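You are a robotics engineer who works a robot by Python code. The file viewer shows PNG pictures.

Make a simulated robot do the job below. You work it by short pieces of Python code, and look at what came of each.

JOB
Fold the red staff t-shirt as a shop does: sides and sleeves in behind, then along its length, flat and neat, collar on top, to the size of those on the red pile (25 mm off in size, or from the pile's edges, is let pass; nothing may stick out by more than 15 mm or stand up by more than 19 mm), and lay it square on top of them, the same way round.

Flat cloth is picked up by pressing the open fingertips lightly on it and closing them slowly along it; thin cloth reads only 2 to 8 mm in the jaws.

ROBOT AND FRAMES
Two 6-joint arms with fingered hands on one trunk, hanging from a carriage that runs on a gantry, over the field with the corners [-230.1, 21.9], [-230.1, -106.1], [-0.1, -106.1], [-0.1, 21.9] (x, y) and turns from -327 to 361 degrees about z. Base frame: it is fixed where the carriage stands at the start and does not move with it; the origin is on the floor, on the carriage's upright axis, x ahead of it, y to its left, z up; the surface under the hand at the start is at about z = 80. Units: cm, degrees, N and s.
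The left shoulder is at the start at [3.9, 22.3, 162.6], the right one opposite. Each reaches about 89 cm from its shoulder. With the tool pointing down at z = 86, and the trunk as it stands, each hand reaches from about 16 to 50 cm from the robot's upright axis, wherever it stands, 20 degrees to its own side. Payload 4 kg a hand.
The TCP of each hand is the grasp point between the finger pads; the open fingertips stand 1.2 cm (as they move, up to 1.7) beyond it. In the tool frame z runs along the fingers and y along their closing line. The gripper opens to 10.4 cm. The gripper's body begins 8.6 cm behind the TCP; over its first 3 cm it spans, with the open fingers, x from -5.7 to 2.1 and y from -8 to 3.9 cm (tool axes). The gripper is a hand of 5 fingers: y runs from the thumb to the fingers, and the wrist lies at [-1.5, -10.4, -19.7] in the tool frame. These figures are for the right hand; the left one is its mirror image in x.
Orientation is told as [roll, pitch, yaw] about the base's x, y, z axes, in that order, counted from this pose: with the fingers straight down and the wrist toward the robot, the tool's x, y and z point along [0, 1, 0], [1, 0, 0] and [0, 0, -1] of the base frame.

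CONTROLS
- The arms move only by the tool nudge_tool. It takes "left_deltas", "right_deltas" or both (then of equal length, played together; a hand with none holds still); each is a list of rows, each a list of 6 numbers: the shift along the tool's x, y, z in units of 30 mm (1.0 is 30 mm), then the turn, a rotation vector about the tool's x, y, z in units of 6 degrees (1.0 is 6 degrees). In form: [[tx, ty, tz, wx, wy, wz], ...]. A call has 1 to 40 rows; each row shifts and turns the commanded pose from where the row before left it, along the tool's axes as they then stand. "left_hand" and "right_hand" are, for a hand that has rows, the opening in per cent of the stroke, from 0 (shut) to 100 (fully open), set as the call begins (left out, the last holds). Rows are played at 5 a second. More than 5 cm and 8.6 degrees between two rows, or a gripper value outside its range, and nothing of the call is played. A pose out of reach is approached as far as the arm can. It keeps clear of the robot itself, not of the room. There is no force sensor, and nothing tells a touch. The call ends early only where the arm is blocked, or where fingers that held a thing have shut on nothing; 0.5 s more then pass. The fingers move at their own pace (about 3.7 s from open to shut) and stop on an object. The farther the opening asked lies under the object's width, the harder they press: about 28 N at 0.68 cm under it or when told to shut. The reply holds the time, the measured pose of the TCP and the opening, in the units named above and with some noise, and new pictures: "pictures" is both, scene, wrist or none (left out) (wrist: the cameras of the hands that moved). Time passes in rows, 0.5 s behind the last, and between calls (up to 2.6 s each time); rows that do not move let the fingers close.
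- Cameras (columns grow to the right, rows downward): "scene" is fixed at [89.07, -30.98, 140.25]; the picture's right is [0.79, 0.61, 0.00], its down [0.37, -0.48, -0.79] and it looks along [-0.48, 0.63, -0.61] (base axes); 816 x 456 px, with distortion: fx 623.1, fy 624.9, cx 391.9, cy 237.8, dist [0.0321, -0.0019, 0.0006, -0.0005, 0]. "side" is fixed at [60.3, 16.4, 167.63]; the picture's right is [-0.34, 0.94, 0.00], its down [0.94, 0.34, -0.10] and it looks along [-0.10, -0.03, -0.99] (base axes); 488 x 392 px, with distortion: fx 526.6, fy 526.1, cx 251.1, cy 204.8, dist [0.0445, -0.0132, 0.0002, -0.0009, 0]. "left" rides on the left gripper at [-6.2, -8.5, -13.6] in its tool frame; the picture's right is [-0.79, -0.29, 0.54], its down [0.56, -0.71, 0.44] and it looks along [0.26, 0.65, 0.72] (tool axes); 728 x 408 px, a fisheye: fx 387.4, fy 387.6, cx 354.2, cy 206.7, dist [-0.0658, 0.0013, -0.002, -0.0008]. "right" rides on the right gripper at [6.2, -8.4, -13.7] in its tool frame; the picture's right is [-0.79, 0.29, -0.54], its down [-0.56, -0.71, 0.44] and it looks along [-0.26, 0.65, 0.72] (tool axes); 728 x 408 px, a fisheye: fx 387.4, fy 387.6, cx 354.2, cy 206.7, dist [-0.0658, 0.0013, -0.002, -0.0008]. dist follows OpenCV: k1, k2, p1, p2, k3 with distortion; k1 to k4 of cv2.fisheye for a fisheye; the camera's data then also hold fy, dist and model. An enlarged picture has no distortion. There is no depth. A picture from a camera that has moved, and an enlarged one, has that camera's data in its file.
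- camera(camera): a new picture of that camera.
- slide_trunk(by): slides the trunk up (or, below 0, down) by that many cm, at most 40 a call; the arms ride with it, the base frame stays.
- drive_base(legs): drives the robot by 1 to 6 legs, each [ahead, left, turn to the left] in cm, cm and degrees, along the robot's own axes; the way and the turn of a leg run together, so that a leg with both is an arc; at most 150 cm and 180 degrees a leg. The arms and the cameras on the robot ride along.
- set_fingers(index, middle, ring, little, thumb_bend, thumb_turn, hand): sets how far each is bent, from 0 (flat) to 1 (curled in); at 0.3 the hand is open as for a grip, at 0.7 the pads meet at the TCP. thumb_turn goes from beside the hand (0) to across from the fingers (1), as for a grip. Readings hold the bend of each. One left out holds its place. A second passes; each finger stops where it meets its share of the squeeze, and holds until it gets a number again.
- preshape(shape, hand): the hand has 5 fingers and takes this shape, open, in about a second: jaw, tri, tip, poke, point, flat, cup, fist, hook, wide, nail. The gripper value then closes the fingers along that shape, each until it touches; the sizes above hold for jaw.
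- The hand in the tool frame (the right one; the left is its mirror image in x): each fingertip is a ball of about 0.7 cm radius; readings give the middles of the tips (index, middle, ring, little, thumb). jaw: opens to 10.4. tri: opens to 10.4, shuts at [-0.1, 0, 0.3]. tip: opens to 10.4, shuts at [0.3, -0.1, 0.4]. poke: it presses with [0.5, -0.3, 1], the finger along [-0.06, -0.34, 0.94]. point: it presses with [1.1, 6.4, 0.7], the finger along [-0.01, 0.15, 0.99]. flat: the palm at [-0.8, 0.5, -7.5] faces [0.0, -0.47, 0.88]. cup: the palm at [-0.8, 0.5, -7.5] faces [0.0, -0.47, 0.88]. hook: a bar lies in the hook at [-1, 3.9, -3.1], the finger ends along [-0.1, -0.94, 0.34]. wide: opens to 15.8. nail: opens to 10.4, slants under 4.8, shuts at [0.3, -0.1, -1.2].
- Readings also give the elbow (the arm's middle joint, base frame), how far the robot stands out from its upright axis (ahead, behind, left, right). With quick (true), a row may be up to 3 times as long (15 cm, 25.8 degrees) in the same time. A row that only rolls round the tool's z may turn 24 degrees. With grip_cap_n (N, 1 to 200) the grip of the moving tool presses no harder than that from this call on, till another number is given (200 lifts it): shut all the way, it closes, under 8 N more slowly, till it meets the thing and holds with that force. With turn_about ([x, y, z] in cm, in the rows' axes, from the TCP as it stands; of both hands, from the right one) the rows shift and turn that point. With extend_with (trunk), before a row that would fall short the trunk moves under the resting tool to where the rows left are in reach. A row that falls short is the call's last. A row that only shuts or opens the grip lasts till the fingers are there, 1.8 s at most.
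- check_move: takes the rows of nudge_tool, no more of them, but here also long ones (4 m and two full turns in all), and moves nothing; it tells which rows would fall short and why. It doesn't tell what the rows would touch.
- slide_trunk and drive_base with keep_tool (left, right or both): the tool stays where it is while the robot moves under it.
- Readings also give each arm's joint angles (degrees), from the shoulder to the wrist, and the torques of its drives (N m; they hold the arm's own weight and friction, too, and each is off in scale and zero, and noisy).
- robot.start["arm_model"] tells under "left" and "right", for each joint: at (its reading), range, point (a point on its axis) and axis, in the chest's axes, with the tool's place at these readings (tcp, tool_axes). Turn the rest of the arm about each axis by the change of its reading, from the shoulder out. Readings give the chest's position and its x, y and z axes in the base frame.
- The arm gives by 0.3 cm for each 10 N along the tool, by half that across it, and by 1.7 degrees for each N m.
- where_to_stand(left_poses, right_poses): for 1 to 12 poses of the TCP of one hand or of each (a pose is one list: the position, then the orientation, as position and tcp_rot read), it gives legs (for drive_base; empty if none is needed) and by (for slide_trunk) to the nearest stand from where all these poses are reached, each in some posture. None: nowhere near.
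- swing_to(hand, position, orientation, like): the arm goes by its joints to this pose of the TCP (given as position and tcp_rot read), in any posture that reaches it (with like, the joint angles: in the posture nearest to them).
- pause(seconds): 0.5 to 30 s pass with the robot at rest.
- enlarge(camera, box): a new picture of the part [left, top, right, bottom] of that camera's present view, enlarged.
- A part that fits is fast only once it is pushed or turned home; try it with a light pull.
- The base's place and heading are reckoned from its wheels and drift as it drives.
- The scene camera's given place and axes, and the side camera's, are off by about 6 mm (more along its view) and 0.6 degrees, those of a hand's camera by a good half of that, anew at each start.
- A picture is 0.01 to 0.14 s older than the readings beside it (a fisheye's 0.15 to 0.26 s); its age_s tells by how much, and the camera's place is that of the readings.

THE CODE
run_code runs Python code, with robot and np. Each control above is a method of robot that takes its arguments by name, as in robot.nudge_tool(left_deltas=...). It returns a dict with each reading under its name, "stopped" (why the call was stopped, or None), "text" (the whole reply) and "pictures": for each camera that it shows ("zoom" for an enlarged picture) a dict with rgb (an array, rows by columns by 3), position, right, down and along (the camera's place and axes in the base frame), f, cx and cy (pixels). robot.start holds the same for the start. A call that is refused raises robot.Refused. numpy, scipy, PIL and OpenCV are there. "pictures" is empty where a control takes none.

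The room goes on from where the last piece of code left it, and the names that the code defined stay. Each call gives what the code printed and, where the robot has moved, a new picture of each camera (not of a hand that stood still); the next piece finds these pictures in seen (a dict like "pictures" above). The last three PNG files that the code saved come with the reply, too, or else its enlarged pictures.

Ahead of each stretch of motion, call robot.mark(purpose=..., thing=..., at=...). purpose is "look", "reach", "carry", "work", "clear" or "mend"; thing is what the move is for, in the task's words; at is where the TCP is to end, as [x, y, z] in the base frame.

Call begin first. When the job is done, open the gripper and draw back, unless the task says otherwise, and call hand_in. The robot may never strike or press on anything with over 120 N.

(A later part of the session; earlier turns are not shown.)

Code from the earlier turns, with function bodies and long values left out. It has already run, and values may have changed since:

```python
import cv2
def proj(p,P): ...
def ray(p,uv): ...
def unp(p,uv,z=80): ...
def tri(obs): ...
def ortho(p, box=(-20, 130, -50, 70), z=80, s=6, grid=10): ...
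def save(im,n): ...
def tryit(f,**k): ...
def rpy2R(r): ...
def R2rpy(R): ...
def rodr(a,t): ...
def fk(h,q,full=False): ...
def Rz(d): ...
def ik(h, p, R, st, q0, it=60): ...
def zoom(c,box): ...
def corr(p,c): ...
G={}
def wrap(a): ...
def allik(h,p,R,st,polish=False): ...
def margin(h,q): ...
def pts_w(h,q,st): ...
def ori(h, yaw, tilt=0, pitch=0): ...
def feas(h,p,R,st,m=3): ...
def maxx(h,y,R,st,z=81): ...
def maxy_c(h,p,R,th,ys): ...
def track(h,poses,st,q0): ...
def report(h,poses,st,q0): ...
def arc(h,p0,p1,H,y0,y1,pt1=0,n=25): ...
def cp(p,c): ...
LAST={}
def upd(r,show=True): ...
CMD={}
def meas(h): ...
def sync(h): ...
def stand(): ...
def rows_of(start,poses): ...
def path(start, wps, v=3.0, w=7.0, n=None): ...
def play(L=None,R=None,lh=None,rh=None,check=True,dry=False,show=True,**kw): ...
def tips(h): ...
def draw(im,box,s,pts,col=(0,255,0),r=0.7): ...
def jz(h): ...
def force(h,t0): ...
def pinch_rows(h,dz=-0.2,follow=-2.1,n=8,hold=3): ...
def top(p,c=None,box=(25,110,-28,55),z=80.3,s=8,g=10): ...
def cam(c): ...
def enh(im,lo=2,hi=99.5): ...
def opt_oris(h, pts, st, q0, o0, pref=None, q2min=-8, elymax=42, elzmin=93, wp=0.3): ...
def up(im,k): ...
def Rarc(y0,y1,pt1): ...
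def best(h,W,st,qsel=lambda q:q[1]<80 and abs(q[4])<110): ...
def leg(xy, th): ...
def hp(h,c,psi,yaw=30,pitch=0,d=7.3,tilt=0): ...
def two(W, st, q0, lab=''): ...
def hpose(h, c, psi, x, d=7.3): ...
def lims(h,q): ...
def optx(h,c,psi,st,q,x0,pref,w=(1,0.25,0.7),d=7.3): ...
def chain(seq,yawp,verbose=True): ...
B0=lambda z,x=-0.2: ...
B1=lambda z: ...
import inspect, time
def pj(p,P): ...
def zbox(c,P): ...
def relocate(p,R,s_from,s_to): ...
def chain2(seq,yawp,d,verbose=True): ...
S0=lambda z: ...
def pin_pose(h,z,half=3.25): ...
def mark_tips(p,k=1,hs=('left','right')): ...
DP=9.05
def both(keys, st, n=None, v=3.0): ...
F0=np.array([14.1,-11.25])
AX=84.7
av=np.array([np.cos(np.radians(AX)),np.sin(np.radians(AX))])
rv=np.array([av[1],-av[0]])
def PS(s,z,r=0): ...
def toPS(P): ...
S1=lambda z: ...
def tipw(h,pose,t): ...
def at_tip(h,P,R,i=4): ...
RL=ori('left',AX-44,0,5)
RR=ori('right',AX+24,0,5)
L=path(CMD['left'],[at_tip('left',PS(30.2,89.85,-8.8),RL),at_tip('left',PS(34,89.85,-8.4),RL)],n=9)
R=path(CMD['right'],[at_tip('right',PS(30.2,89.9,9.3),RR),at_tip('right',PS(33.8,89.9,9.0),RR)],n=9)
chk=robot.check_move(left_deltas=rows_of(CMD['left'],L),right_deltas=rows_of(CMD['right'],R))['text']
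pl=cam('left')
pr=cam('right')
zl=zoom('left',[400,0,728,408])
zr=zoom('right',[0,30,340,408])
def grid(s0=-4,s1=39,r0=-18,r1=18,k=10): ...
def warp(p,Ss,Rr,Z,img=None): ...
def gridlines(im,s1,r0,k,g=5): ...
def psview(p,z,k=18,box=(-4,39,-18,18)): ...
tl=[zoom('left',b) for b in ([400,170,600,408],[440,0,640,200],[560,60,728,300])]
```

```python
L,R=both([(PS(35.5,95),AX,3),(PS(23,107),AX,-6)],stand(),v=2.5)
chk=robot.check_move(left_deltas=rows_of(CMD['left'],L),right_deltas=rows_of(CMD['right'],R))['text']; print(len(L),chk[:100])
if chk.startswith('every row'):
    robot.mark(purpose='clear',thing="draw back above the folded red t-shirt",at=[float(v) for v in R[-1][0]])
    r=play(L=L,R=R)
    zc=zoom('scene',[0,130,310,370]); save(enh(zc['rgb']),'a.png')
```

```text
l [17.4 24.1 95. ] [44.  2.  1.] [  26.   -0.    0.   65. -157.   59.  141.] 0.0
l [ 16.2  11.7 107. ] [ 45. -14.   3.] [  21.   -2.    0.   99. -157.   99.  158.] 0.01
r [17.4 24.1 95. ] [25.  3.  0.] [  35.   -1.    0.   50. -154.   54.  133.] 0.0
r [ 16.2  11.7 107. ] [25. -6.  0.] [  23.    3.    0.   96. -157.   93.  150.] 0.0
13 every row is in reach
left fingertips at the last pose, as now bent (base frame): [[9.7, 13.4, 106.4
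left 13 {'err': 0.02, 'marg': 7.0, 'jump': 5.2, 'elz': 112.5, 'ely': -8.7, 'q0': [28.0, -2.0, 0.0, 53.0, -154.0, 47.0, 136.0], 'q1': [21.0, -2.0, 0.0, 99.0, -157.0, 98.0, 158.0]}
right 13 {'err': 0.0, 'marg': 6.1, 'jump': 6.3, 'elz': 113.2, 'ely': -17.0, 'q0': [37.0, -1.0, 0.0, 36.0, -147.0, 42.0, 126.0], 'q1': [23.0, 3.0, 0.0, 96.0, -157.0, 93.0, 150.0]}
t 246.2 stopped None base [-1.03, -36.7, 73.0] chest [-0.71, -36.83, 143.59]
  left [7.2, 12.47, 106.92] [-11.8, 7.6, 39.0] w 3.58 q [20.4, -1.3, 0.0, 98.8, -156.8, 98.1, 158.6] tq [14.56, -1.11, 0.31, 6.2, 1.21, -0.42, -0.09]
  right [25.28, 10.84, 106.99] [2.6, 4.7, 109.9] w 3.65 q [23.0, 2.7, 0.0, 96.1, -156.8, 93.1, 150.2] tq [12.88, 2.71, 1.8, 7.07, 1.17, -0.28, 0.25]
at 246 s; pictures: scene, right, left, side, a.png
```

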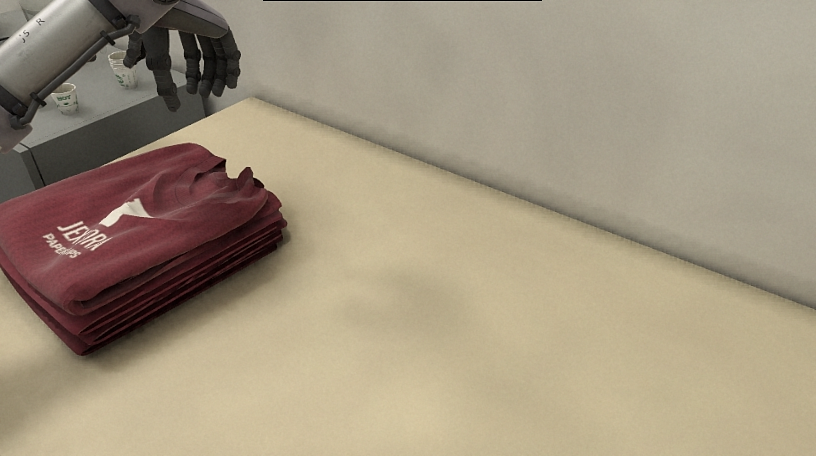

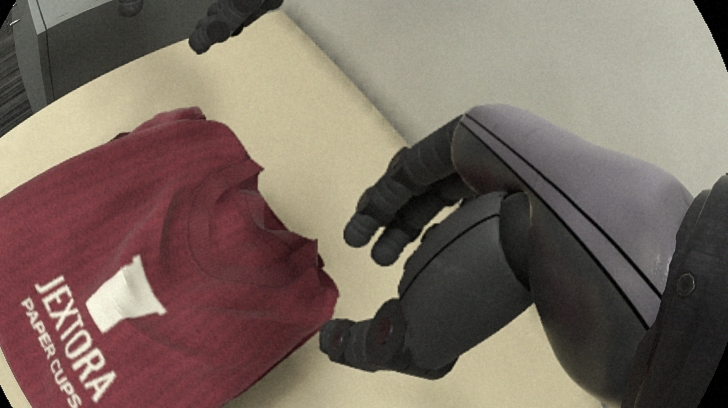

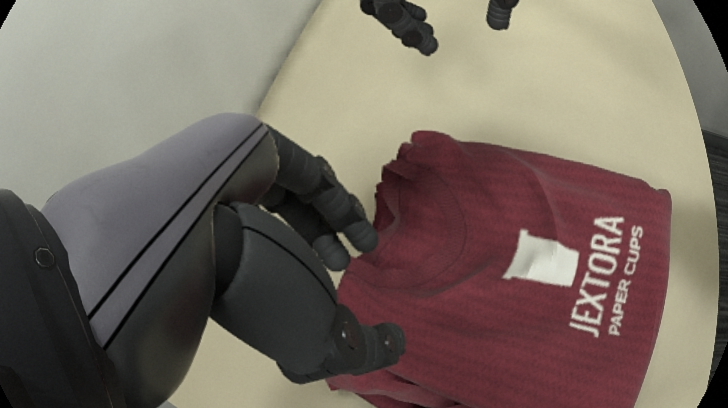

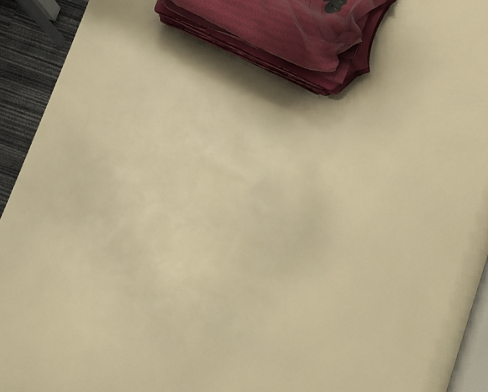

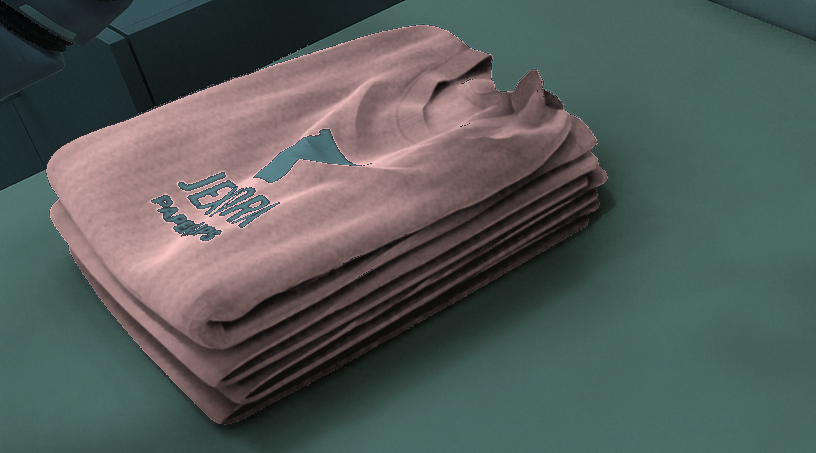

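```python
def tiles(c,cc=None,size=130,z=88,box=(-2,36,-16,16),nrep=1):
    p=cam(c); p=cp(p,cc) if cc else p; H,W=p['rgb'].shape[:2]
    Ss,Rr=grid(*box,1); XY=F0+Ss[...,None]*av+Rr[...,None]*rv
    uv,ok=proj(p,np.concatenate([XY,np.full(Ss.shape+(1,),z)],-1)); uv=uv[ok]
    uv=uv[(uv[:,0]>0)&(uv[:,0]<W)&(uv[:,1]>0)&(uv[:,1]<H)]
    out=[]; st=int(size*0.8); sy=size
    if c=='scene': sy=int(size*456/816)
    for x in np.arange(max(0,uv[:,0].min()-8),uv[:,0].max(),st):
        for y in np.arange(max(0,uv[:,1].min()-8),uv[:,1].max(),int(sy*0.8)):
            x0=int(min(x,W-1-size)); y0=int(min(y,H-1-sy))
            if ((uv[:,0]>x0)&(uv[:,0]<x0+size)&(uv[:,1]>y0)&(uv[:,1]<y0+sy)).sum()<4: continue
            q=zoom(c,[x0,y0,x0+size,y0+sy]); out.append(cp(q,cc) if cc else q)
    return out
def mosaic(T,k=3.0):
    # one pinhole picture per camera, looking at the middle of the pile
    pos=np.array(T[0]['position']); al=PS(17,88)-pos; D=np.linalg.norm(al); al/=D
    ri=np.cross(al,np.r_[av,0]); ri/=np.linalg.norm(ri); dn=np.cross(al,ri); f=D*20; N=1300
    U,V=np.meshgrid(np.arange(N)-N/2,np.arange(N)-N/2); P=pos+50*(al+U[...,None]/f*ri+V[...,None]/f*dn)
    acc=np.zeros((N,N,3)); w=np.zeros((N,N))
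    for t in T:
        uv,ok=proj(t,P); H,W=t['rgb'].shape[:2]
        ww=np.clip(np.minimum(np.minimum(uv[...,0],W-1-uv[...,0]),np.minimum(uv[...,1],H-1-uv[...,1]))/60,0,1)*ok
        im=cv2.GaussianBlur(t['rgb'].astype('f4'),(0,0),0.8)
        acc+=cv2.remap(im,uv[...,0].astype('f4'),uv[...,1].astype('f4'),cv2.INTER_LINEAR)*ww[...,None]; w+=ww
    return dict(position=pos,right=ri,down=dn,along=al,f=f,cx=N/2,cy=N/2,rgb=(acc/np.maximum(w,1e-6)[...,None]).astype('f4'))
t0=time.time()
TL=tiles('left',size=170); TR=tiles('right',size=170); TC=tiles('scene','scene',size=170)
print(len(TL),len(TR),len(TC),time.time()-t0)
ML,MR,MC=mosaic(TL),mosaic(TR),mosaic(TC)
u8=lambda M:dict(M,rgb=np.clip(M['rgb'],0,255).astype('u1'))
save(np.hstack([psview(u8(M),88.5,k=16) for M in (ML,MR,MC)]),'a.png')
```

```text
12 9 8 22.432786464691162
at 246 s; pictures: a.png
```

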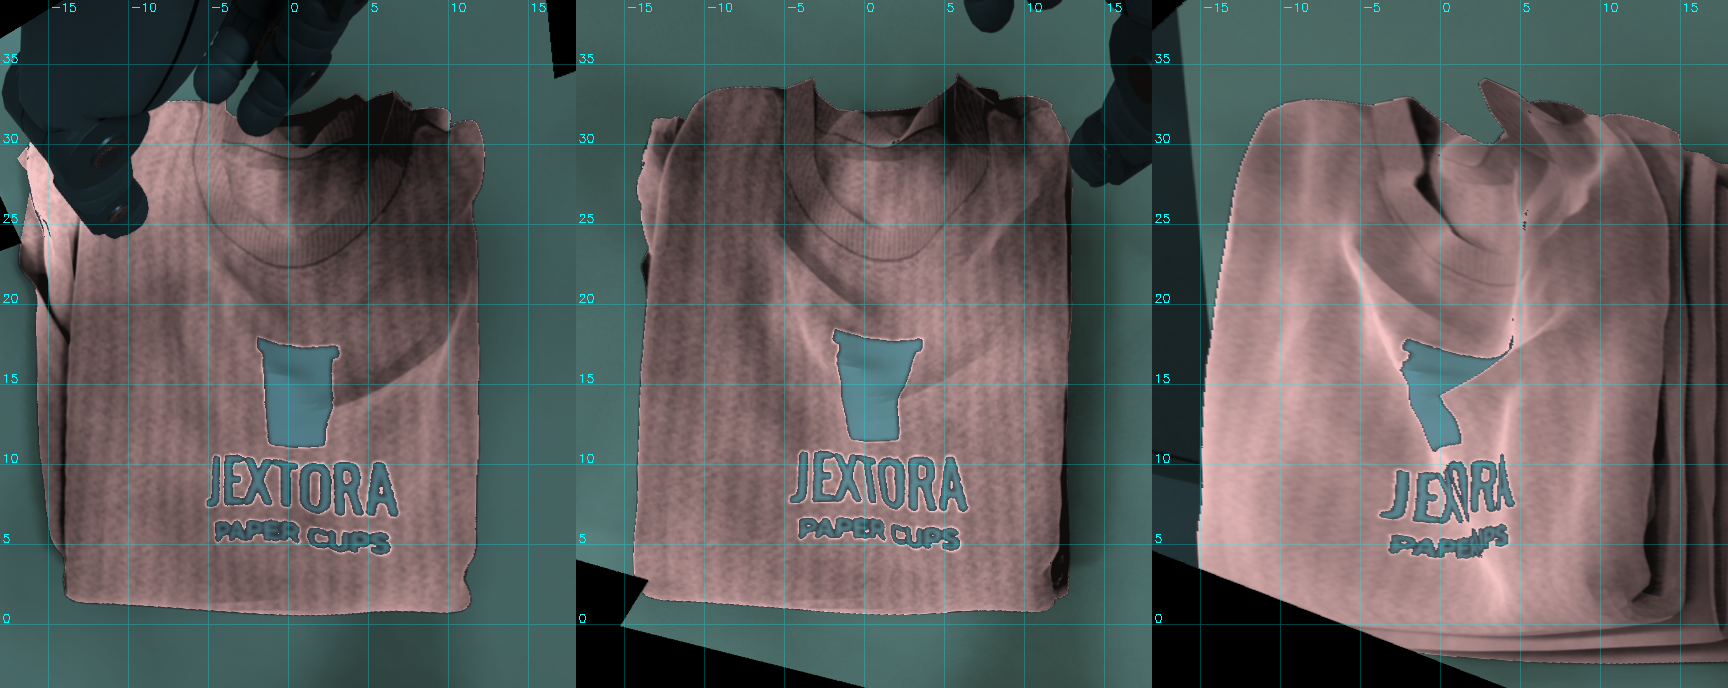

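```python
from scipy.ndimage import gaussian_filter as gf, median_filter as mf
def hp_img(M):
    g=np.log(M['rgb'].sum(2)+10); return np.clip(cv2.GaussianBlur(g,(0,0),1.0)-cv2.GaussianBlur(g,(0,0),6),-0.08,0.08).astype('f4')
def ncc(a,b,sg):
    G_=lambda x:cv2.GaussianBlur(x,(0,0),sg); ma,mb=G_(a),G_(b)
    return (G_(a*b)-ma*mb)/np.sqrt(np.maximum(G_(a*a)-ma*ma,1e-7)*np.maximum(G_(b*b)-mb*mb,1e-7))
def sweep(A,B,Z0,dzs,ds=0.0,sg=8,k=10):
    Ss,Rr=grid(k=k); ia,ib=hp_img(A),hp_img(B); C=[]
    for dz in dzs:
        a,_=warp(A,Ss-ds/2,Rr,Z0+dz,ia); b,_=warp(B,Ss+ds/2,Rr,Z0+dz,ib); C.append(ncc(a,b,sg))
    return np.array(C)
def cloth_mask(M,Z,k=10):
    Ss,Rr=grid(k=k); im,_=warp(M,Ss,Rr,Z); return (im[...,0]>1.35*im[...,1])|(im.min(2)>120)&(im[...,0]<1.1*im[...,2]*1.08)
zs_=np.arange(85.5,92,0.1); Ss,Rr=grid()
inner=(Ss>2)&(Ss<30)&(Rr>-11)&(Rr<10)
for ds in (0.1,0.2,0.3,0.4,0.5,0.6):
    C=sweep(ML,MR,0,zs_,ds); print(ds,C.max(0)[inner].mean().round(3))
```

```text
0.1 0.393
0.2 0.443
0.3 0.472
0.4 0.469
0.5 0.462
0.6 0.445
at 246 s; pictures: none, as the robot has not moved
```

```python
def sgm(C,P1=0.03):
    D=(1-C).astype('f4'); n=len(D); pen=np.minimum(P1*np.abs(np.arange(n)[:,None]-np.arange(n)[None])**1.0,1.5).astype('f4'); out=np.zeros_like(D)
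    for ax in (1,2):
        X=np.moveaxis(D,ax,0)
        for rev in (1,-1):
            Y=X[::rev]; Lc=np.zeros_like(Y); Lc[0]=Y[0]
            for i in range(1,len(Y)):
                m=(Lc[i-1][None]+pen[:,:,None]).min(1); Lc[i]=Y[i]+m-m.min(0)
            out+=np.moveaxis(Lc[::rev],0,ax)
    return out.argmin(0)
def heights(A,B,dss=(0.15,0.3,0.45,0.6),zs=np.arange(85.5,92,0.1)):
    C=np.max([sweep(A,B,0,zs,ds,sg=6) for ds in dss],0)
    Z=zs[sgm(C[:,::3,::3],0.08)]; Z=cv2.resize(gf(Z,1.5).astype('f4'),C.shape[:0:-1])
    dz=np.arange(-0.6,0.61,0.06)
    for it in range(2):
        C2=np.max([sweep(A,B,Z,dz,ds,sg=6) for ds in dss],0)
        d=dz[sgm(C2[:,::3,::3],0.06)]; Z=Z+cv2.resize(gf(d,1.2).astype('f4'),C.shape[:0:-1])
    q=C2.max(0); m=cloth_mask(A,Z)&cloth_mask(B,Z)
    return Z,q,m
def show_h(Z,q,m,M,lo=86,hi=91):
    col=cv2.applyColorMap((np.clip((Z-lo)/(hi-lo),0,1)*255).astype('u1'),cv2.COLORMAP_TURBO)[...,::-1].copy(); col[~m]=0; col[m&(q<0.3)]//=3
    col=gridlines(cv2.resize(col,None,fx=2,fy=2),39,-18,20)
    for s in range(2,36,3):
        for r in range(-13,14,3):
            i,j=int((39-s)*10),int((r+18)*10)
            if m[i,j] and q[i,j]>0.3: cv2.putText(col,'%.1f'%(Z[i,j]-80),(2*j-14,2*i+4),0,.42,(255,255,255),1)
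    S2,R2=grid(k=20); im=gridlines(warp(u8(M),S2,R2,cv2.resize(Z,None,fx=2,fy=2),enh(u8(M)['rgb']))[0],39,-18,20)
    return np.hstack([col,im])
Z,q,m=heights(ML,MR); save(show_h(Z,q,m,MR),'a.png')
g=m&(q>0.35); print(np.percentile(Z[g],[5,25,50,75,95,99]).round(2),g.sum()/100)
```

```text
[86.1  87.37 88.15 88.86 89.74 89.96] 689.29
at 246 s; pictures: a.png
```

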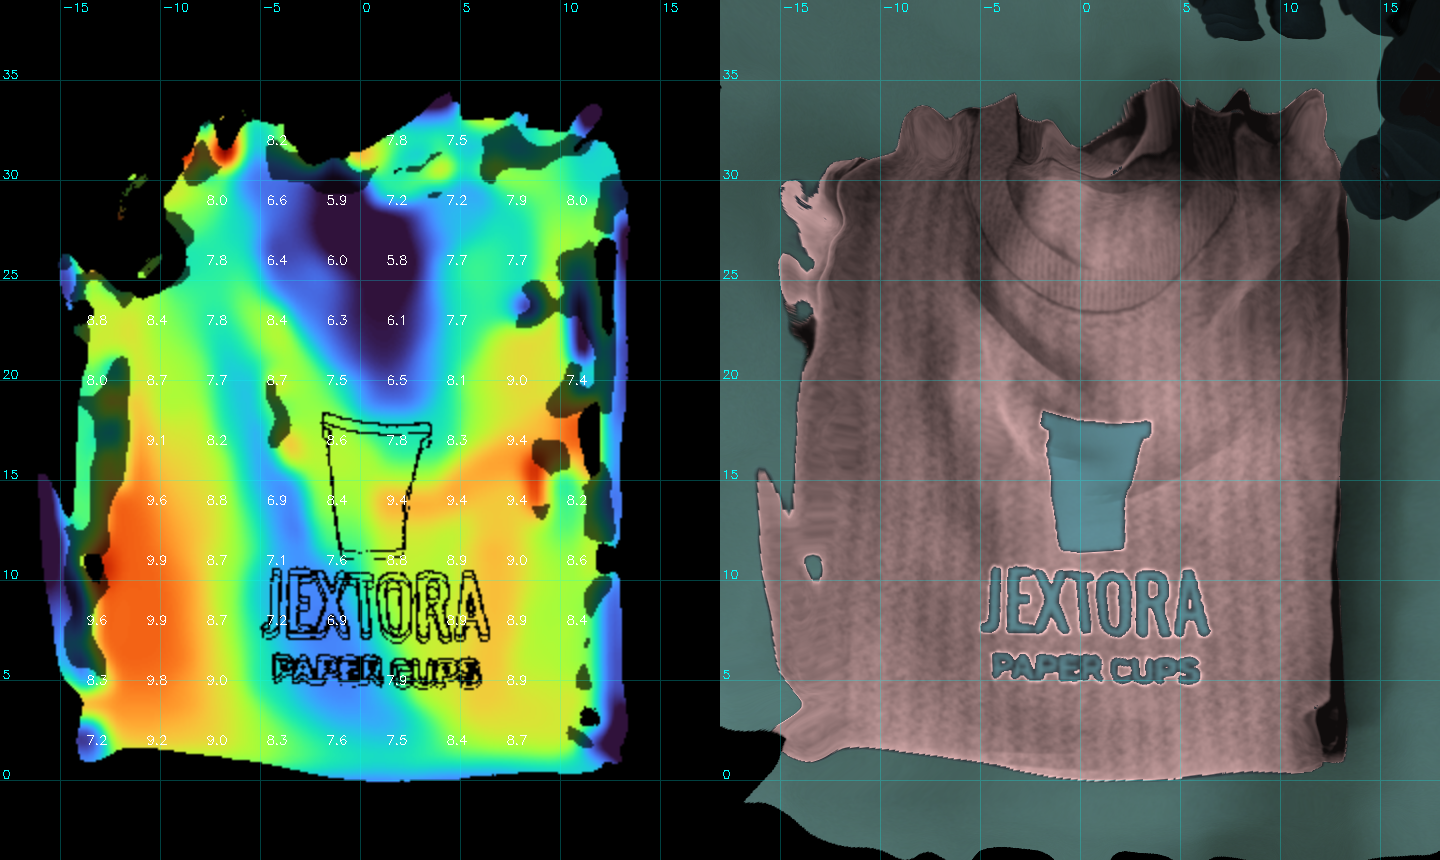

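```python
st=stand()
def flat_pose(h,P,yaw,pitch):
    sg=G[h]['sg']; Rn=ori(h,AX-sg*yaw,0,pitch); t=np.array([sg*1.0,10.4,-1.9])
    return np.asarray(P,float)-Rn@t,Rn
for h,P in(('left',PS(15,86.8,-8)),('right',PS(19,86.8,6.5))):
    for zt in (143.6,135):
      for yaw in (15,30,45):
        for pt in (12,20):
            s=allik(h,*flat_pose(h,P,yaw,pt),(st[0],st[1],st[2],zt))
            print(h,zt,yaw,pt,[q[[0,1,3,4,5,6]].round(0).astype(int).tolist() for q in s if q[1]<80 and q[5]>0])
```

```text
left 143.6 15 12 []
left 143.6 15 20 []
left 143.6 30 12 [[-28, -8, 93, -148, 22, 130]]
left 143.6 30 20 [[-28, -15, 80, -91, 13, 65]]
left 143.6 45 12 [[-23, -1, 89, -130, 32, 111]]
left 143.6 45 20 [[-23, -4, 80, -102, 27, 80]]
left 135 15 12 []
left 135 15 20 [[-37, -23, 104, -159, 12, 134]]
left 135 30 12 [[-33, -11, 114, -161, 37, 141]]
left 135 30 20 [[-34, -11, 104, -139, 23, 119]]
left 135 45 12 [[-27, 1, 110, -143, 45, 130]]
left 135 45 20 [[-28, 0, 101, -125, 34, 110]]
right 143.6 15 12 [[-15, 4, 84, -133, 31, 123]]
right 143.6 15 20 [[-15, 0, 74, -102, 23, 88]]
right 143.6 30 12 [[-9, 9, 77, -118, 41, 104]]
right 143.6 30 20 [[-9, 7, 68, -98, 38, 82]]
right 143.6 45 12 [[-1, 13, 67, -111, 54, 89]]
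right 143.6 45 20 [[0, 11, 58, -97, 53, 74]]
right 135 15 12 [[-17, 7, 105, -146, 44, 143]]
right 135 15 20 [[-19, 6, 97, -130, 31, 125]]
right 135 30 12 [[-11, 14, 96, -127, 51, 124]]
right 135 30 20 [[-13, 12, 89, -112, 43, 107]]
right 135 45 12 [[-4, 17, 86, -116, 61, 107]]
right 135 45 20 [[-4, 16, 79, -104, 57, 94]]
at 246 s; pictures: none, as the robot has not moved
```

```python
robot.mark(purpose='work',thing="pat the folded red t-shirt flat",at=[float(v) for v in flat_pose('right',PS(19,86.8,6.5),20,20)[0]])
for h in('left','right'):
    r=upd(robot.preshape(shape='flat',hand=h),False); print(h,LAST[h+'_fingertips'])
for h,P,yaw in(('left',PS(12.5,86.8,-7),45),('right',PS(19,86.8,6.5),20)):
    p,Rn=flat_pose(h,P,yaw,20); sg=G[h]['sg']
    print(h,'tcp',toPS(p),'tips',[toPS(p+Rn@np.array(t)).tolist() for t in LAST[h+'_fingertips']],'palm',toPS(p+Rn@[sg*0.8,0.5,-7.5]),'cam',toPS(p+Rn@[-sg*6.2,-8.5,-13.6]),'wrist',toPS(p+Rn@[sg*1.5,-10.4,-19.7]))
```

```text
left [[-1.54, 9.38, -2.21], [1.03, 10.08, -1.43], [3.56, 9.44, -1.97], [5.81, 6.85, -2.96], [-4.35, 5.37, -4.43]]
right [[1.49, 9.11, -1.98], [-1.08, 10.08, -1.4], [-3.58, 9.57, -2.0], [-5.81, 6.94, -3.09], [4.56, 5.3, -4.51]]
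left tcp [  5.3 -12.7  81.5] tips [[10.0, -6.0, 87.0], [12.6, -6.9, 86.8], [13.7, -9.4, 87.0], [13.6, -12.8, 87.5], [5.1, -7.4, 87.8]] palm [  4.4 -14.8  88.7] cam [ -8.  -17.3  91.3] wrist [ -5.3 -25.5  96.4]
right tcp [10.1  8.7 81.5] tips [[17.0, 4.6, 86.4], [18.9, 6.6, 86.2], [19.1, 9.2, 86.6], [17.2, 12.3, 86.7], [11.8, 3.2, 87.5]] palm [ 8.4 10.1 88.7] cam [-3.9  7.2 91.3] wrist [-4.9 15.7 96.4]
at 248 s; pictures: scene, right, left, side
```

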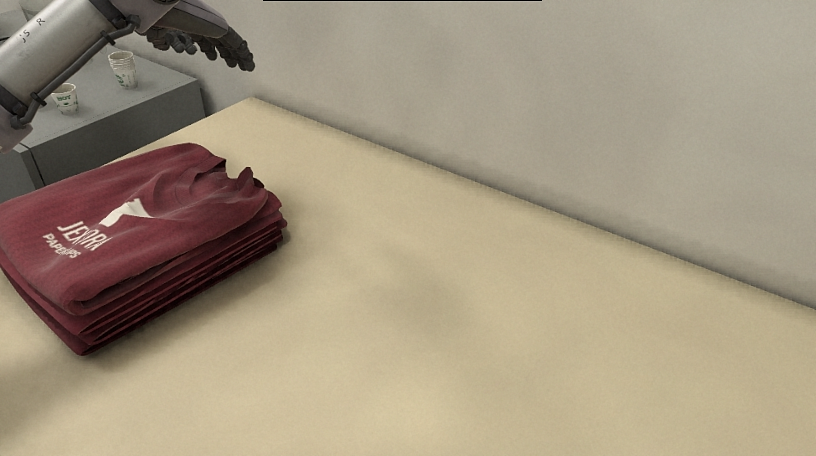

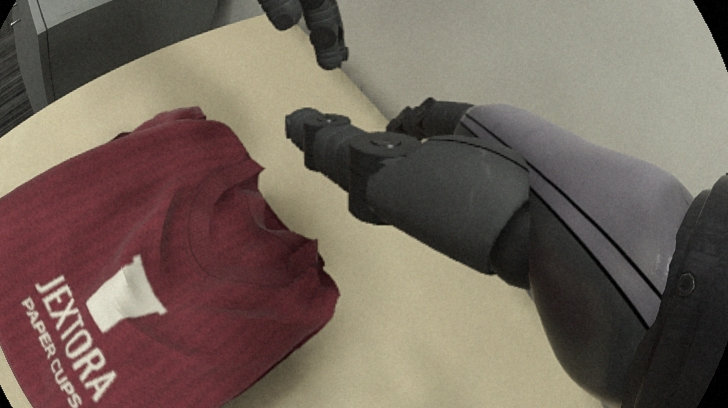

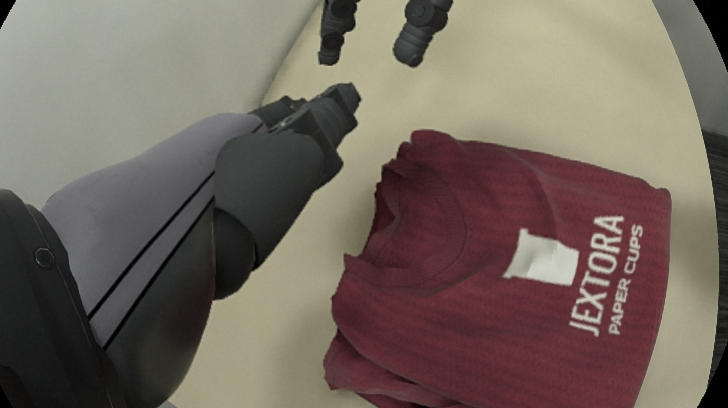

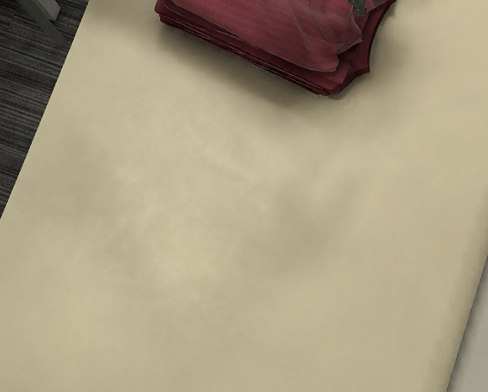

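```python
def fl(h,P,yaw,pitch):
    Rn=ori(h,AX-G[h]['sg']*yaw,0,pitch); return np.asarray(P,float)-Rn@np.array(LAST[h+'_fingertips'][1]),Rn
L=path(CMD['left'],[fl('left',PS(14,95,-7),45,17),fl('left',PS(12.5,91.5,-7),45,21)],n=14)
R=path(CMD['right'],[fl('right',PS(20,95,6.5),20,17),fl('right',PS(19,91.5,6.5),20,21)],n=14)
L2=path(L[-1],[fl('left',PS(12.5,87.3,-7),45,21)],n=6); R2=path(R[-1],[fl('right',PS(19,87.3,6.5),20,21)],n=6)
chk=robot.check_move(left_deltas=rows_of(CMD['left'],L+L2),right_deltas=rows_of(CMD['right'],R+R2))['text']; print(chk[:400])
if chk.startswith('every row'):
    r=play(L=L,R=R); TQ0={h:LAST[h+'_joint torques'] for h in('left','right')}
    r=play(L=L2,R=R2)
    for h in('left','right'): print(h,force(h,TQ0[h]),[toPS(t).tolist() for t in tips(h)],(meas(h)[0]-CMD[h][0]).round(2))
```

```text
every row is in reach
left fingertips at the last pose, as now bent (base frame): [[9.1, -0.9, 87.5], [8.3, 1.8, 87.3], [6.0, 3.1, 87.5], [2.5, 3.3, 87.8], [7.2, -5.7, 88.2]]
right fingertips at the last pose, as now bent (base frame): [[20.1, 5.4, 87.5], [22.2, 7.1, 87.3], [24.8, 7.0, 87.7], [27.7, 5.0, 87.8], [18.3, 0.3, 88.5]]
left 14 {'err': 0.02, 'marg': 7.2, 'jump': 13.0, 'elz': 109.1, 'ely': -13.5, 'q0': [19.0, -1.0, 0.0, 101.0, -157.0, 98.0, 158.0], 'q1': [-30.0, -5.0, 0.0, 92.0, -111.0, 29.0, 89.0]}
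right 14 {'err': 0.02, 'marg': 7.6, 'jump': 10.2, 'elz': 109.5, 'ely': -25.4, 'q0': [21.0, 3.0, 0.0, 98.0, -156.0, 93.0, 150.0], 'q1': [-16.0, 5.0, 0.0, 86.0, -113.0, 31.0, 103.0]}
t 251.4 stopped None base [-1.03, -36.7, 73.0] chest [-0.71, -36.83, 143.59]
  left [1.94, -4.83, 85.91] [-0.1, -20.8, 39.7] w 0.0 q [-30.1, -5.0, 0.0, 92.3, -111.7, 29.2, 89.8] tq [-0.41, -2.36, 0.27, 6.94, 0.66, 0.08, 0.0]
  right [23.53, -1.78, 86.52] [0.1, -20.9, 104.5] w 0.0 q [-16.2, 5.2, 0.0, 85.4, -112.8, 30.7, 103.6] tq [2.6, 3.74, 1.84, 7.73, 0.83, 0.03, 0.27]
left 6 {'err': 0.01, 'marg': 16.6, 'jump': 4.0, 'elz': 111.8, 'ely': -39.9, 'q0': [-30.0, -5.0, 0.0, 91.0, -110.0, 29.0, 88.0], 'q1': [-27.0, -6.0, 0.0, 81.0, -99.0, 27.0, 74.0]}
right 6 {'err': 0.01, 'marg': 25.8, 'jump': 4.2, 'elz': 109.5, 'ely': -45.2, 'q0': [-16.0, 5.0, 0.0, 85.0, -112.0, 30.0, 102.0], 'q1': [-14.0, 3.0, 0.0, 75.0, -101.0, 28.0, 87.0]}
t 253.0 stopped None base [-1.03, -36.7, 73.0] chest [-0.71, -36.82, 143.6]
  left [1.93, -4.85, 81.87] [0.0, -21.3, 39.7] w 0.0 q [-27.2, -6.5, 0.0, 81.6, -98.1, 26.9, 72.9] tq [-1.35, -1.41, 0.29, 4.54, 0.21, -0.01, -0.03]
  right [23.52, -1.68, 82.49] [0.2, -21.3, 104.5] w 0.0 q [-13.9, 2.6, 0.0, 74.6, -100.1, 28.0, 86.4] tq [1.99, 3.24, 1.85, 6.1, 0.39, 0.18, 0.28]
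left (5.1, [-0.94, 0.95, -2.4, -0.45, -0.09, -0.03], [0.27, -0.14, 0.39, 0.08, 0.06, 0.01]) [[9.8, -6.0, 87.6], [12.6, -6.9, 87.6], [13.5, -9.4, 87.8], [13.4, -12.8, 88.0], [4.9, -7.5, 88.3]] [ 0.05 -0.02  0.09]
right (3.3, [-0.61, -0.5, -1.63, -0.44, 0.15, 0.01], [0.37, -0.09, 0.42, 0.1, 0.02, 0.01]) [[17.6, 4.4, 88.2], [19.4, 6.3, 88.2], [19.3, 9.0, 88.4], [17.8, 12.1, 88.6], [12.3, 3.5, 88.9]] [-0.02  0.14  0.11]
at 253 s; pictures: scene, right, left, side
```

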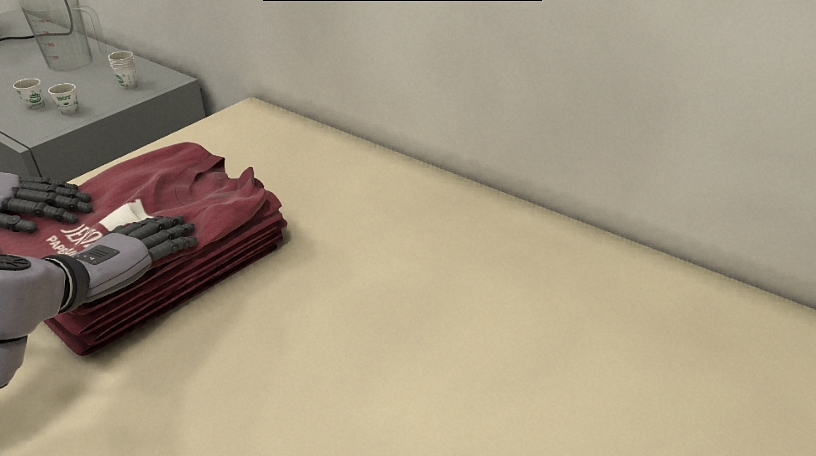

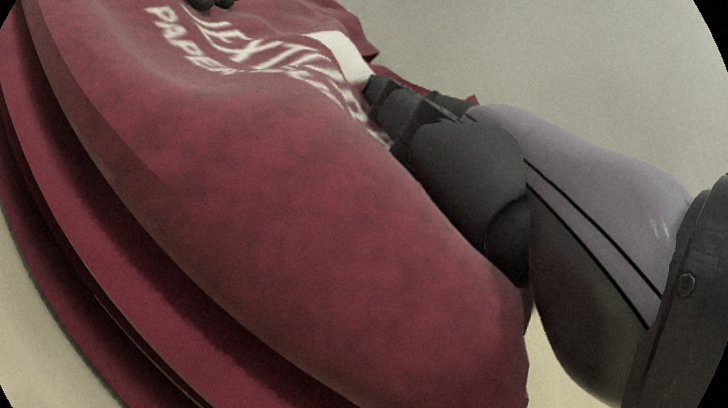

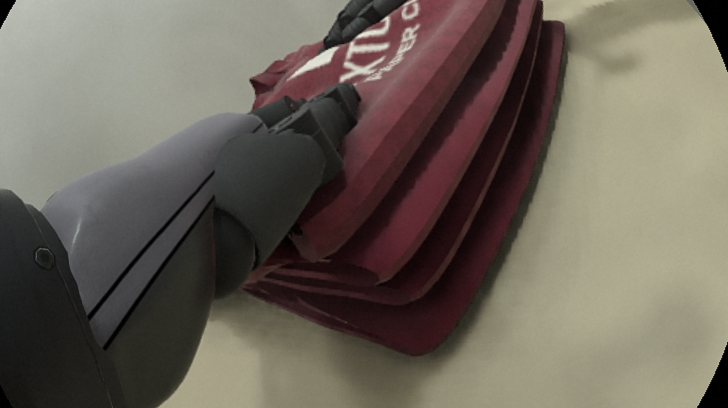

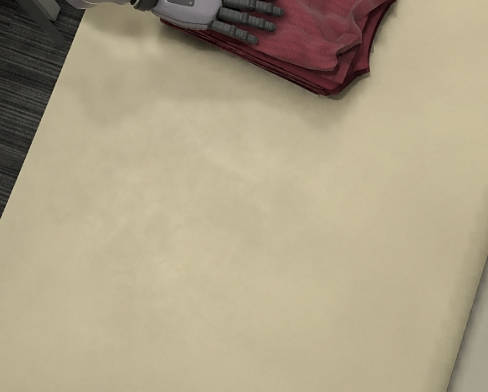

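```python
print(LAST['left_fingertips'],LAST['right_fingertips'])
L=path(CMD['left'],[fl('left',PS(12.6,86.7,-7),45,19)],n=4); R=path(CMD['right'],[fl('right',PS(19.4,86.9,6.4),20,17)],n=4)
r=play(L=L+[L[-1]]*3,R=R+[R[-1]]*3)
for h in('left','right'): print(h,force(h,TQ0[h]),[toPS(t).tolist() for t in tips(h)],(meas(h)[0]-CMD[h][0]).round(2))
```

```text
[[-1.5, 9.52, -2.46], [1.04, 10.76, -1.96], [3.5, 9.77, -2.53], [5.84, 7.49, -3.68], [-3.98, 5.53, -4.75]] [[1.48, 9.64, -2.33], [-1.03, 10.66, -1.97], [-3.5, 9.78, -2.55], [-5.86, 7.53, -3.59], [4.03, 5.61, -4.71]]
left 7 {'err': 0.01, 'marg': 16.7, 'jump': 1.7, 'elz': 111.7, 'ely': -39.7, 'q0': [-27.0, -6.0, 0.0, 81.0, -99.0, 27.0, 74.0], 'q1': [-27.0, -6.0, 0.0, 82.0, -103.0, 27.0, 79.0]}
right 7 {'err': 0.02, 'marg': 26.0, 'jump': 4.0, 'elz': 109.5, 'ely': -45.0, 'q0': [-14.0, 3.0, 0.0, 75.0, -102.0, 28.0, 89.0], 'q1': [-13.0, 4.0, 0.0, 76.0, -111.0, 29.0, 98.0]}
t 255.2 stopped None base [-1.03, -36.7, 73.0] chest [-0.7, -36.78, 143.6]
  left [1.83, -4.8, 81.72] [0.4, -20.3, 39.3] w 0.0 q [-27.1, -6.2, 0.0, 81.8, -100.6, 26.7, 75.2] tq [-3.13, -0.65, 0.29, 2.65, -0.23, -0.42, -0.04]
  right [23.7, -1.83, 82.3] [-0.3, -18.2, 104.8] w 9.6 q [-13.6, 3.7, 0.0, 76.2, -109.2, 28.7, 95.7] tq [1.08, 3.9, 1.88, 3.34, -0.11, 0.0, 0.37]
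left (10.5, [-2.72, 1.71, -4.29, -0.89, -0.5, -0.04], [0.27, -0.14, 0.39, 0.09, 0.05, 0.01]) [[9.9, -6.0, 87.3], [12.6, -6.8, 87.3], [13.6, -9.4, 87.5], [13.5, -12.8, 87.8], [5.4, -7.5, 88.1]] [0.21 0.15 0.38]
right (8.8, [-1.52, 0.16, -4.39, -0.94, -0.03, 0.1], [0.36, -0.09, 0.42, 0.11, -0.01, 0.01]) [[17.7, 4.4, 87.5], [19.5, 6.4, 87.5], [19.5, 9.1, 87.7], [17.9, 12.1, 88.1], [12.9, 3.9, 88.6]] [-0.01  0.26  0.4 ]
at 255 s; pictures: scene, right, side
```

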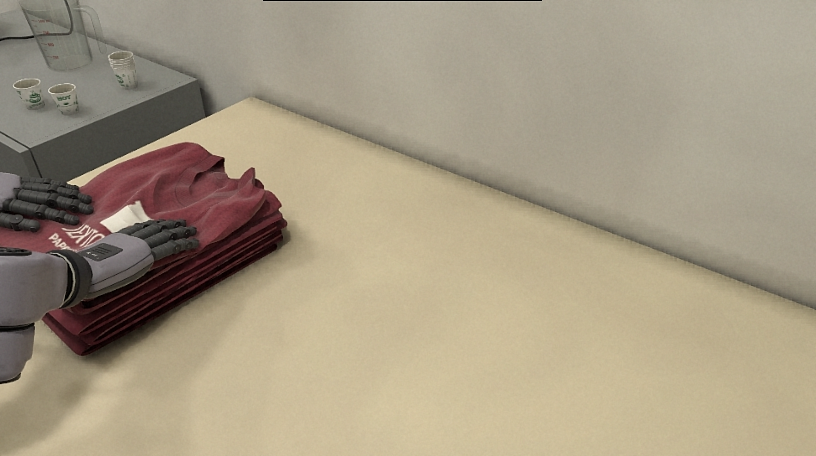

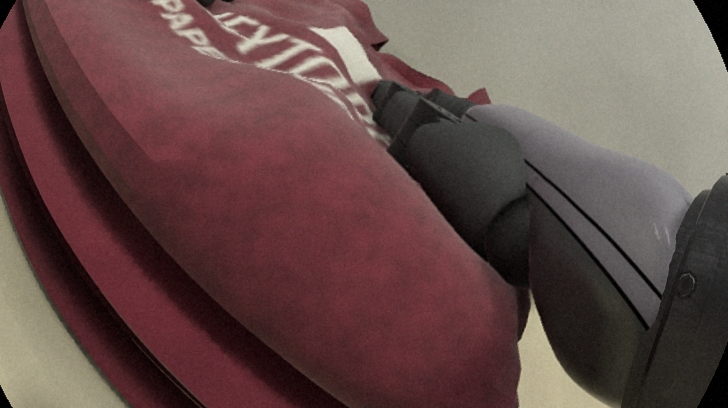

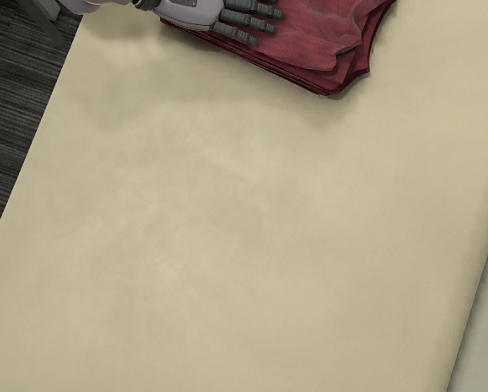

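```python
VL=hpose('left',PS(22,106),AX,(45,-10,3),DP); VR=hpose('right',PS(22,106),AX,(25,-6,0),DP)
L=path(CMD['left'],[(CMD['left'][0]+[0,0,5],CMD['left'][1]),VL],n=15); R=path(CMD['right'],[(CMD['right'][0]+[0,0,5],CMD['right'][1]),VR],n=15)
chk=robot.check_move(left_deltas=rows_of(CMD['left'],L),right_deltas=rows_of(CMD['right'],R))['text']; print(chk[:100])
def survey(name='a.png'):
    global ML,MR,Z,q,m
    ML,MR=mosaic(tiles('left',size=170)),mosaic(tiles('right',size=170))
    Z,q,m=heights(ML,MR); save(show_h(Z,q,m,MR),name)
    g=m&(q>0.35); print('pct 5,25,50,75,95,99',np.percentile(Z[g],[5,25,50,75,95,99]).round(2),g.sum()/100)
if chk.startswith('every row'):
    robot.mark(purpose='clear',thing="lift off the folded red t-shirt",at=[float(v) for v in VR[0]])
    r=play(L=L,R=R); Zold=Z.copy(); survey()
    zc=zoom('scene',[0,130,310,370]); save(enh(zc['rgb']),'b.png')
```

```text
every row is in reach
left fingertips at the last pose, as now bent (base frame): [[15.4, 16.8, 107.
left 15 {'err': 0.01, 'marg': 5.6, 'jump': 13.7, 'elz': 109.1, 'ely': -14.9, 'q0': [-28.0, -5.0, 0.0, 84.0, -106.0, 27.0, 82.0], 'q1': [16.0, -2.0, 0.0, 103.0, -158.0, 95.0, 156.0]}
right 15 {'err': 0.0, 'marg': 6.9, 'jump': 8.9, 'elz': 109.5, 'ely': -25.5, 'q0': [-14.0, 4.0, 0.0, 78.0, -113.0, 30.0, 101.0], 'q1': [21.0, 3.0, 0.0, 97.0, -157.0, 93.0, 150.0]}
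t 260.1 stopped None base [-1.03, -36.7, 73.0] chest [-0.71, -36.85, 143.59]
  left [7.06, 11.49, 105.99] [-9.5, 4.9, 39.3] w 0.0 q [16.3, -1.9, 0.0, 102.8, -158.0, 94.9, 156.7] tq [13.66, -1.38, 0.25, 6.68, 1.13, -0.55, -0.06]
  right [25.18, 9.88, 105.99] [2.6, 5.2, 109.9] w 0.0 q [21.2, 2.9, 0.0, 97.1, -156.8, 92.7, 149.9] tq [12.73, 1.75, 1.82, 6.75, 1.1, -0.5, 0.23]
pct 5,25,50,75,95,99 [86.13 87.3  87.97 88.45 88.96 89.43] 765.92
at 260 s; pictures: scene, right, left, side, a.png, b.png
```

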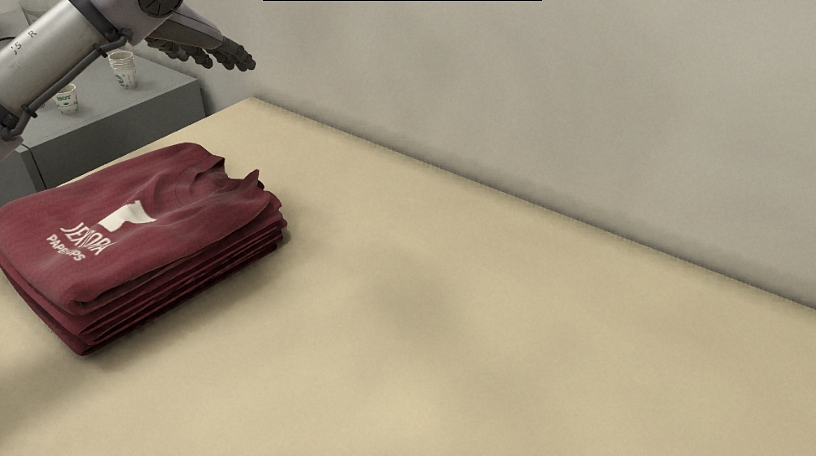

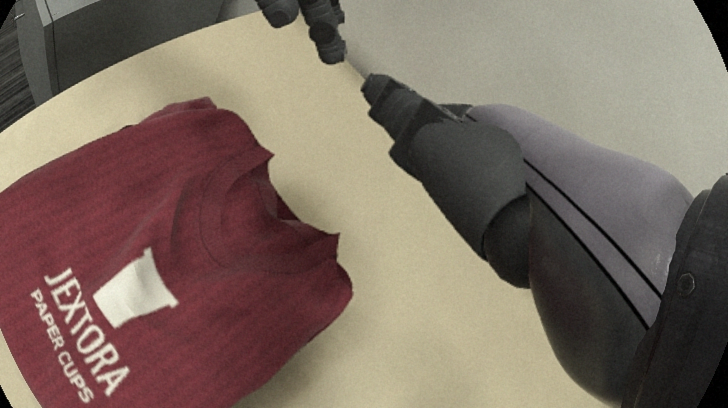

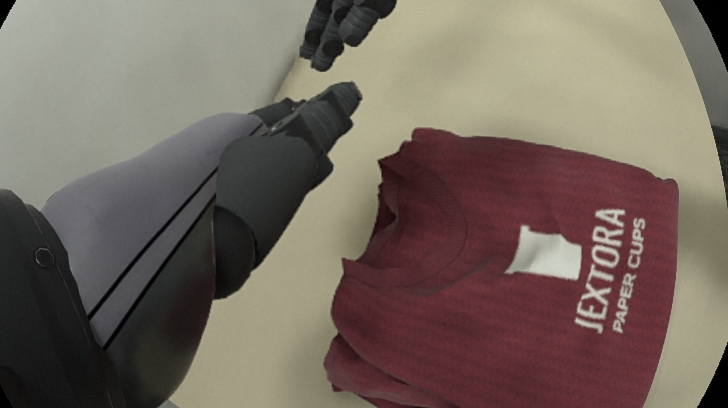

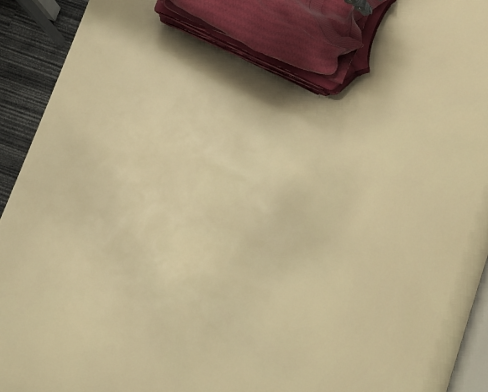

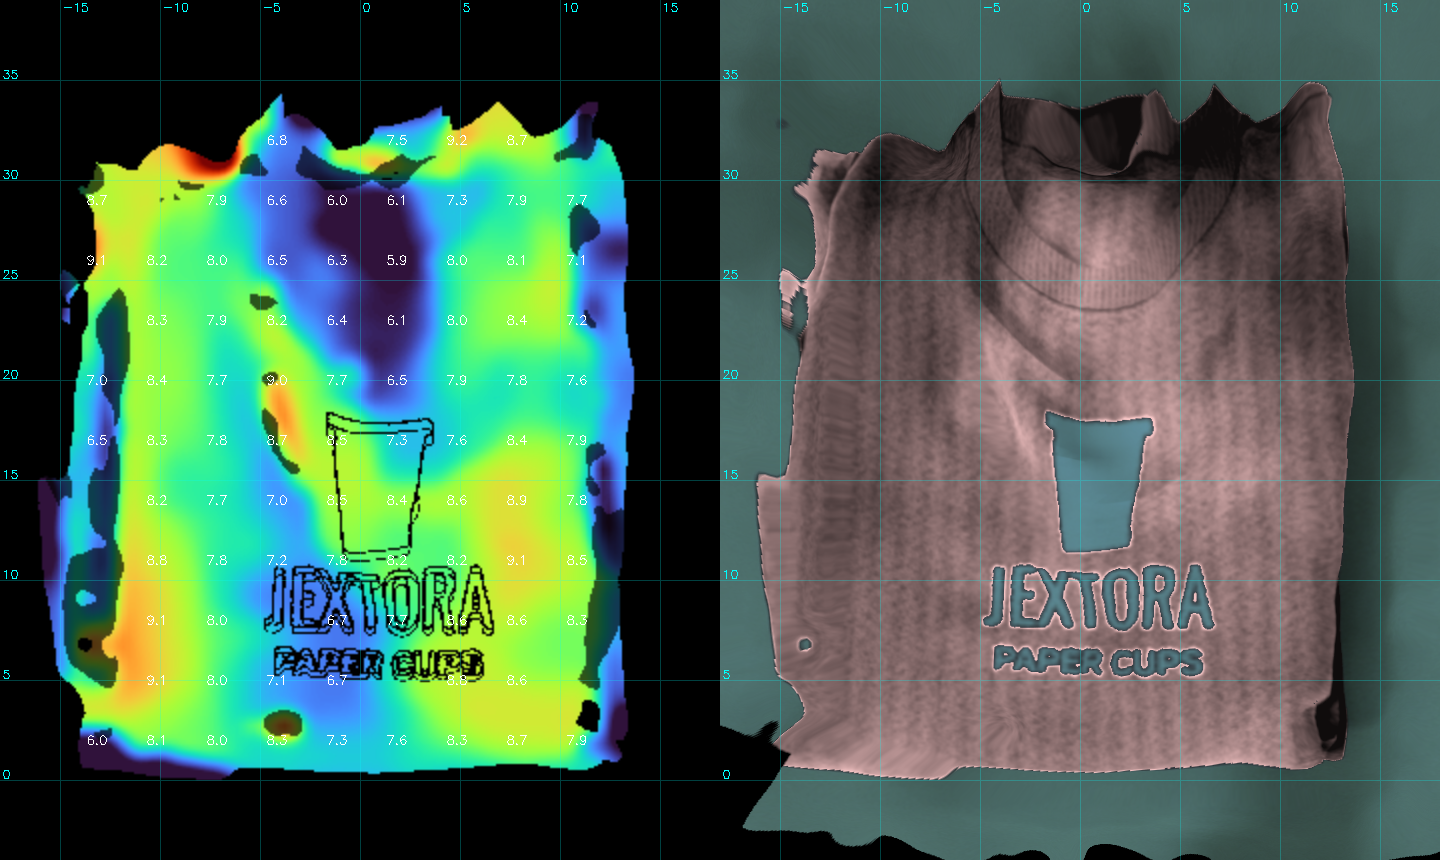

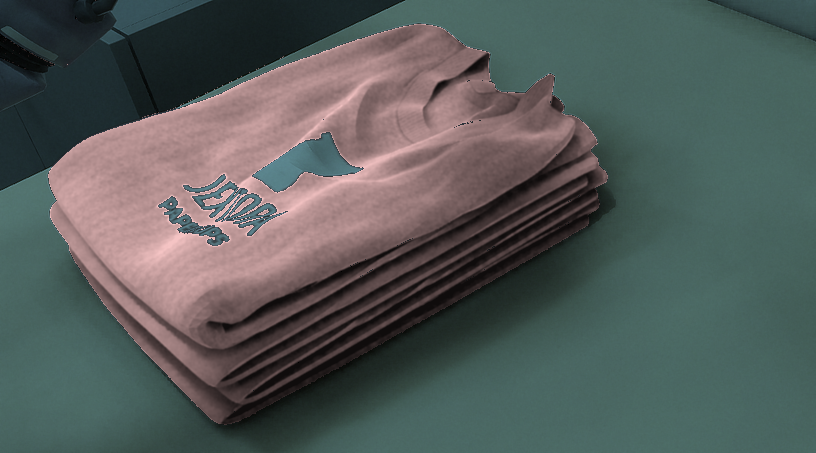

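```python
print(toPS(ML['position']),toPS(MR['position']))
Ss2,Rr2=grid(-4,39,-22,-6,22)
ims=[]
for M,z in((ML,85.8),(ML,88),(MR,88)):
    U=u8(M); im=warp(U,Ss2,Rr2,z,np.clip((U['rgb'].astype('f4')/255)**0.6*300,0,255).astype('u1'))[0]; ims.append(gridlines(im,39,-22,22,2))
save(np.hstack(ims),'a.png')
```

```text
[ 14.2 -11.6 121.1] [ 13.2   7.1 120.7]
at 260 s; pictures: a.png
```

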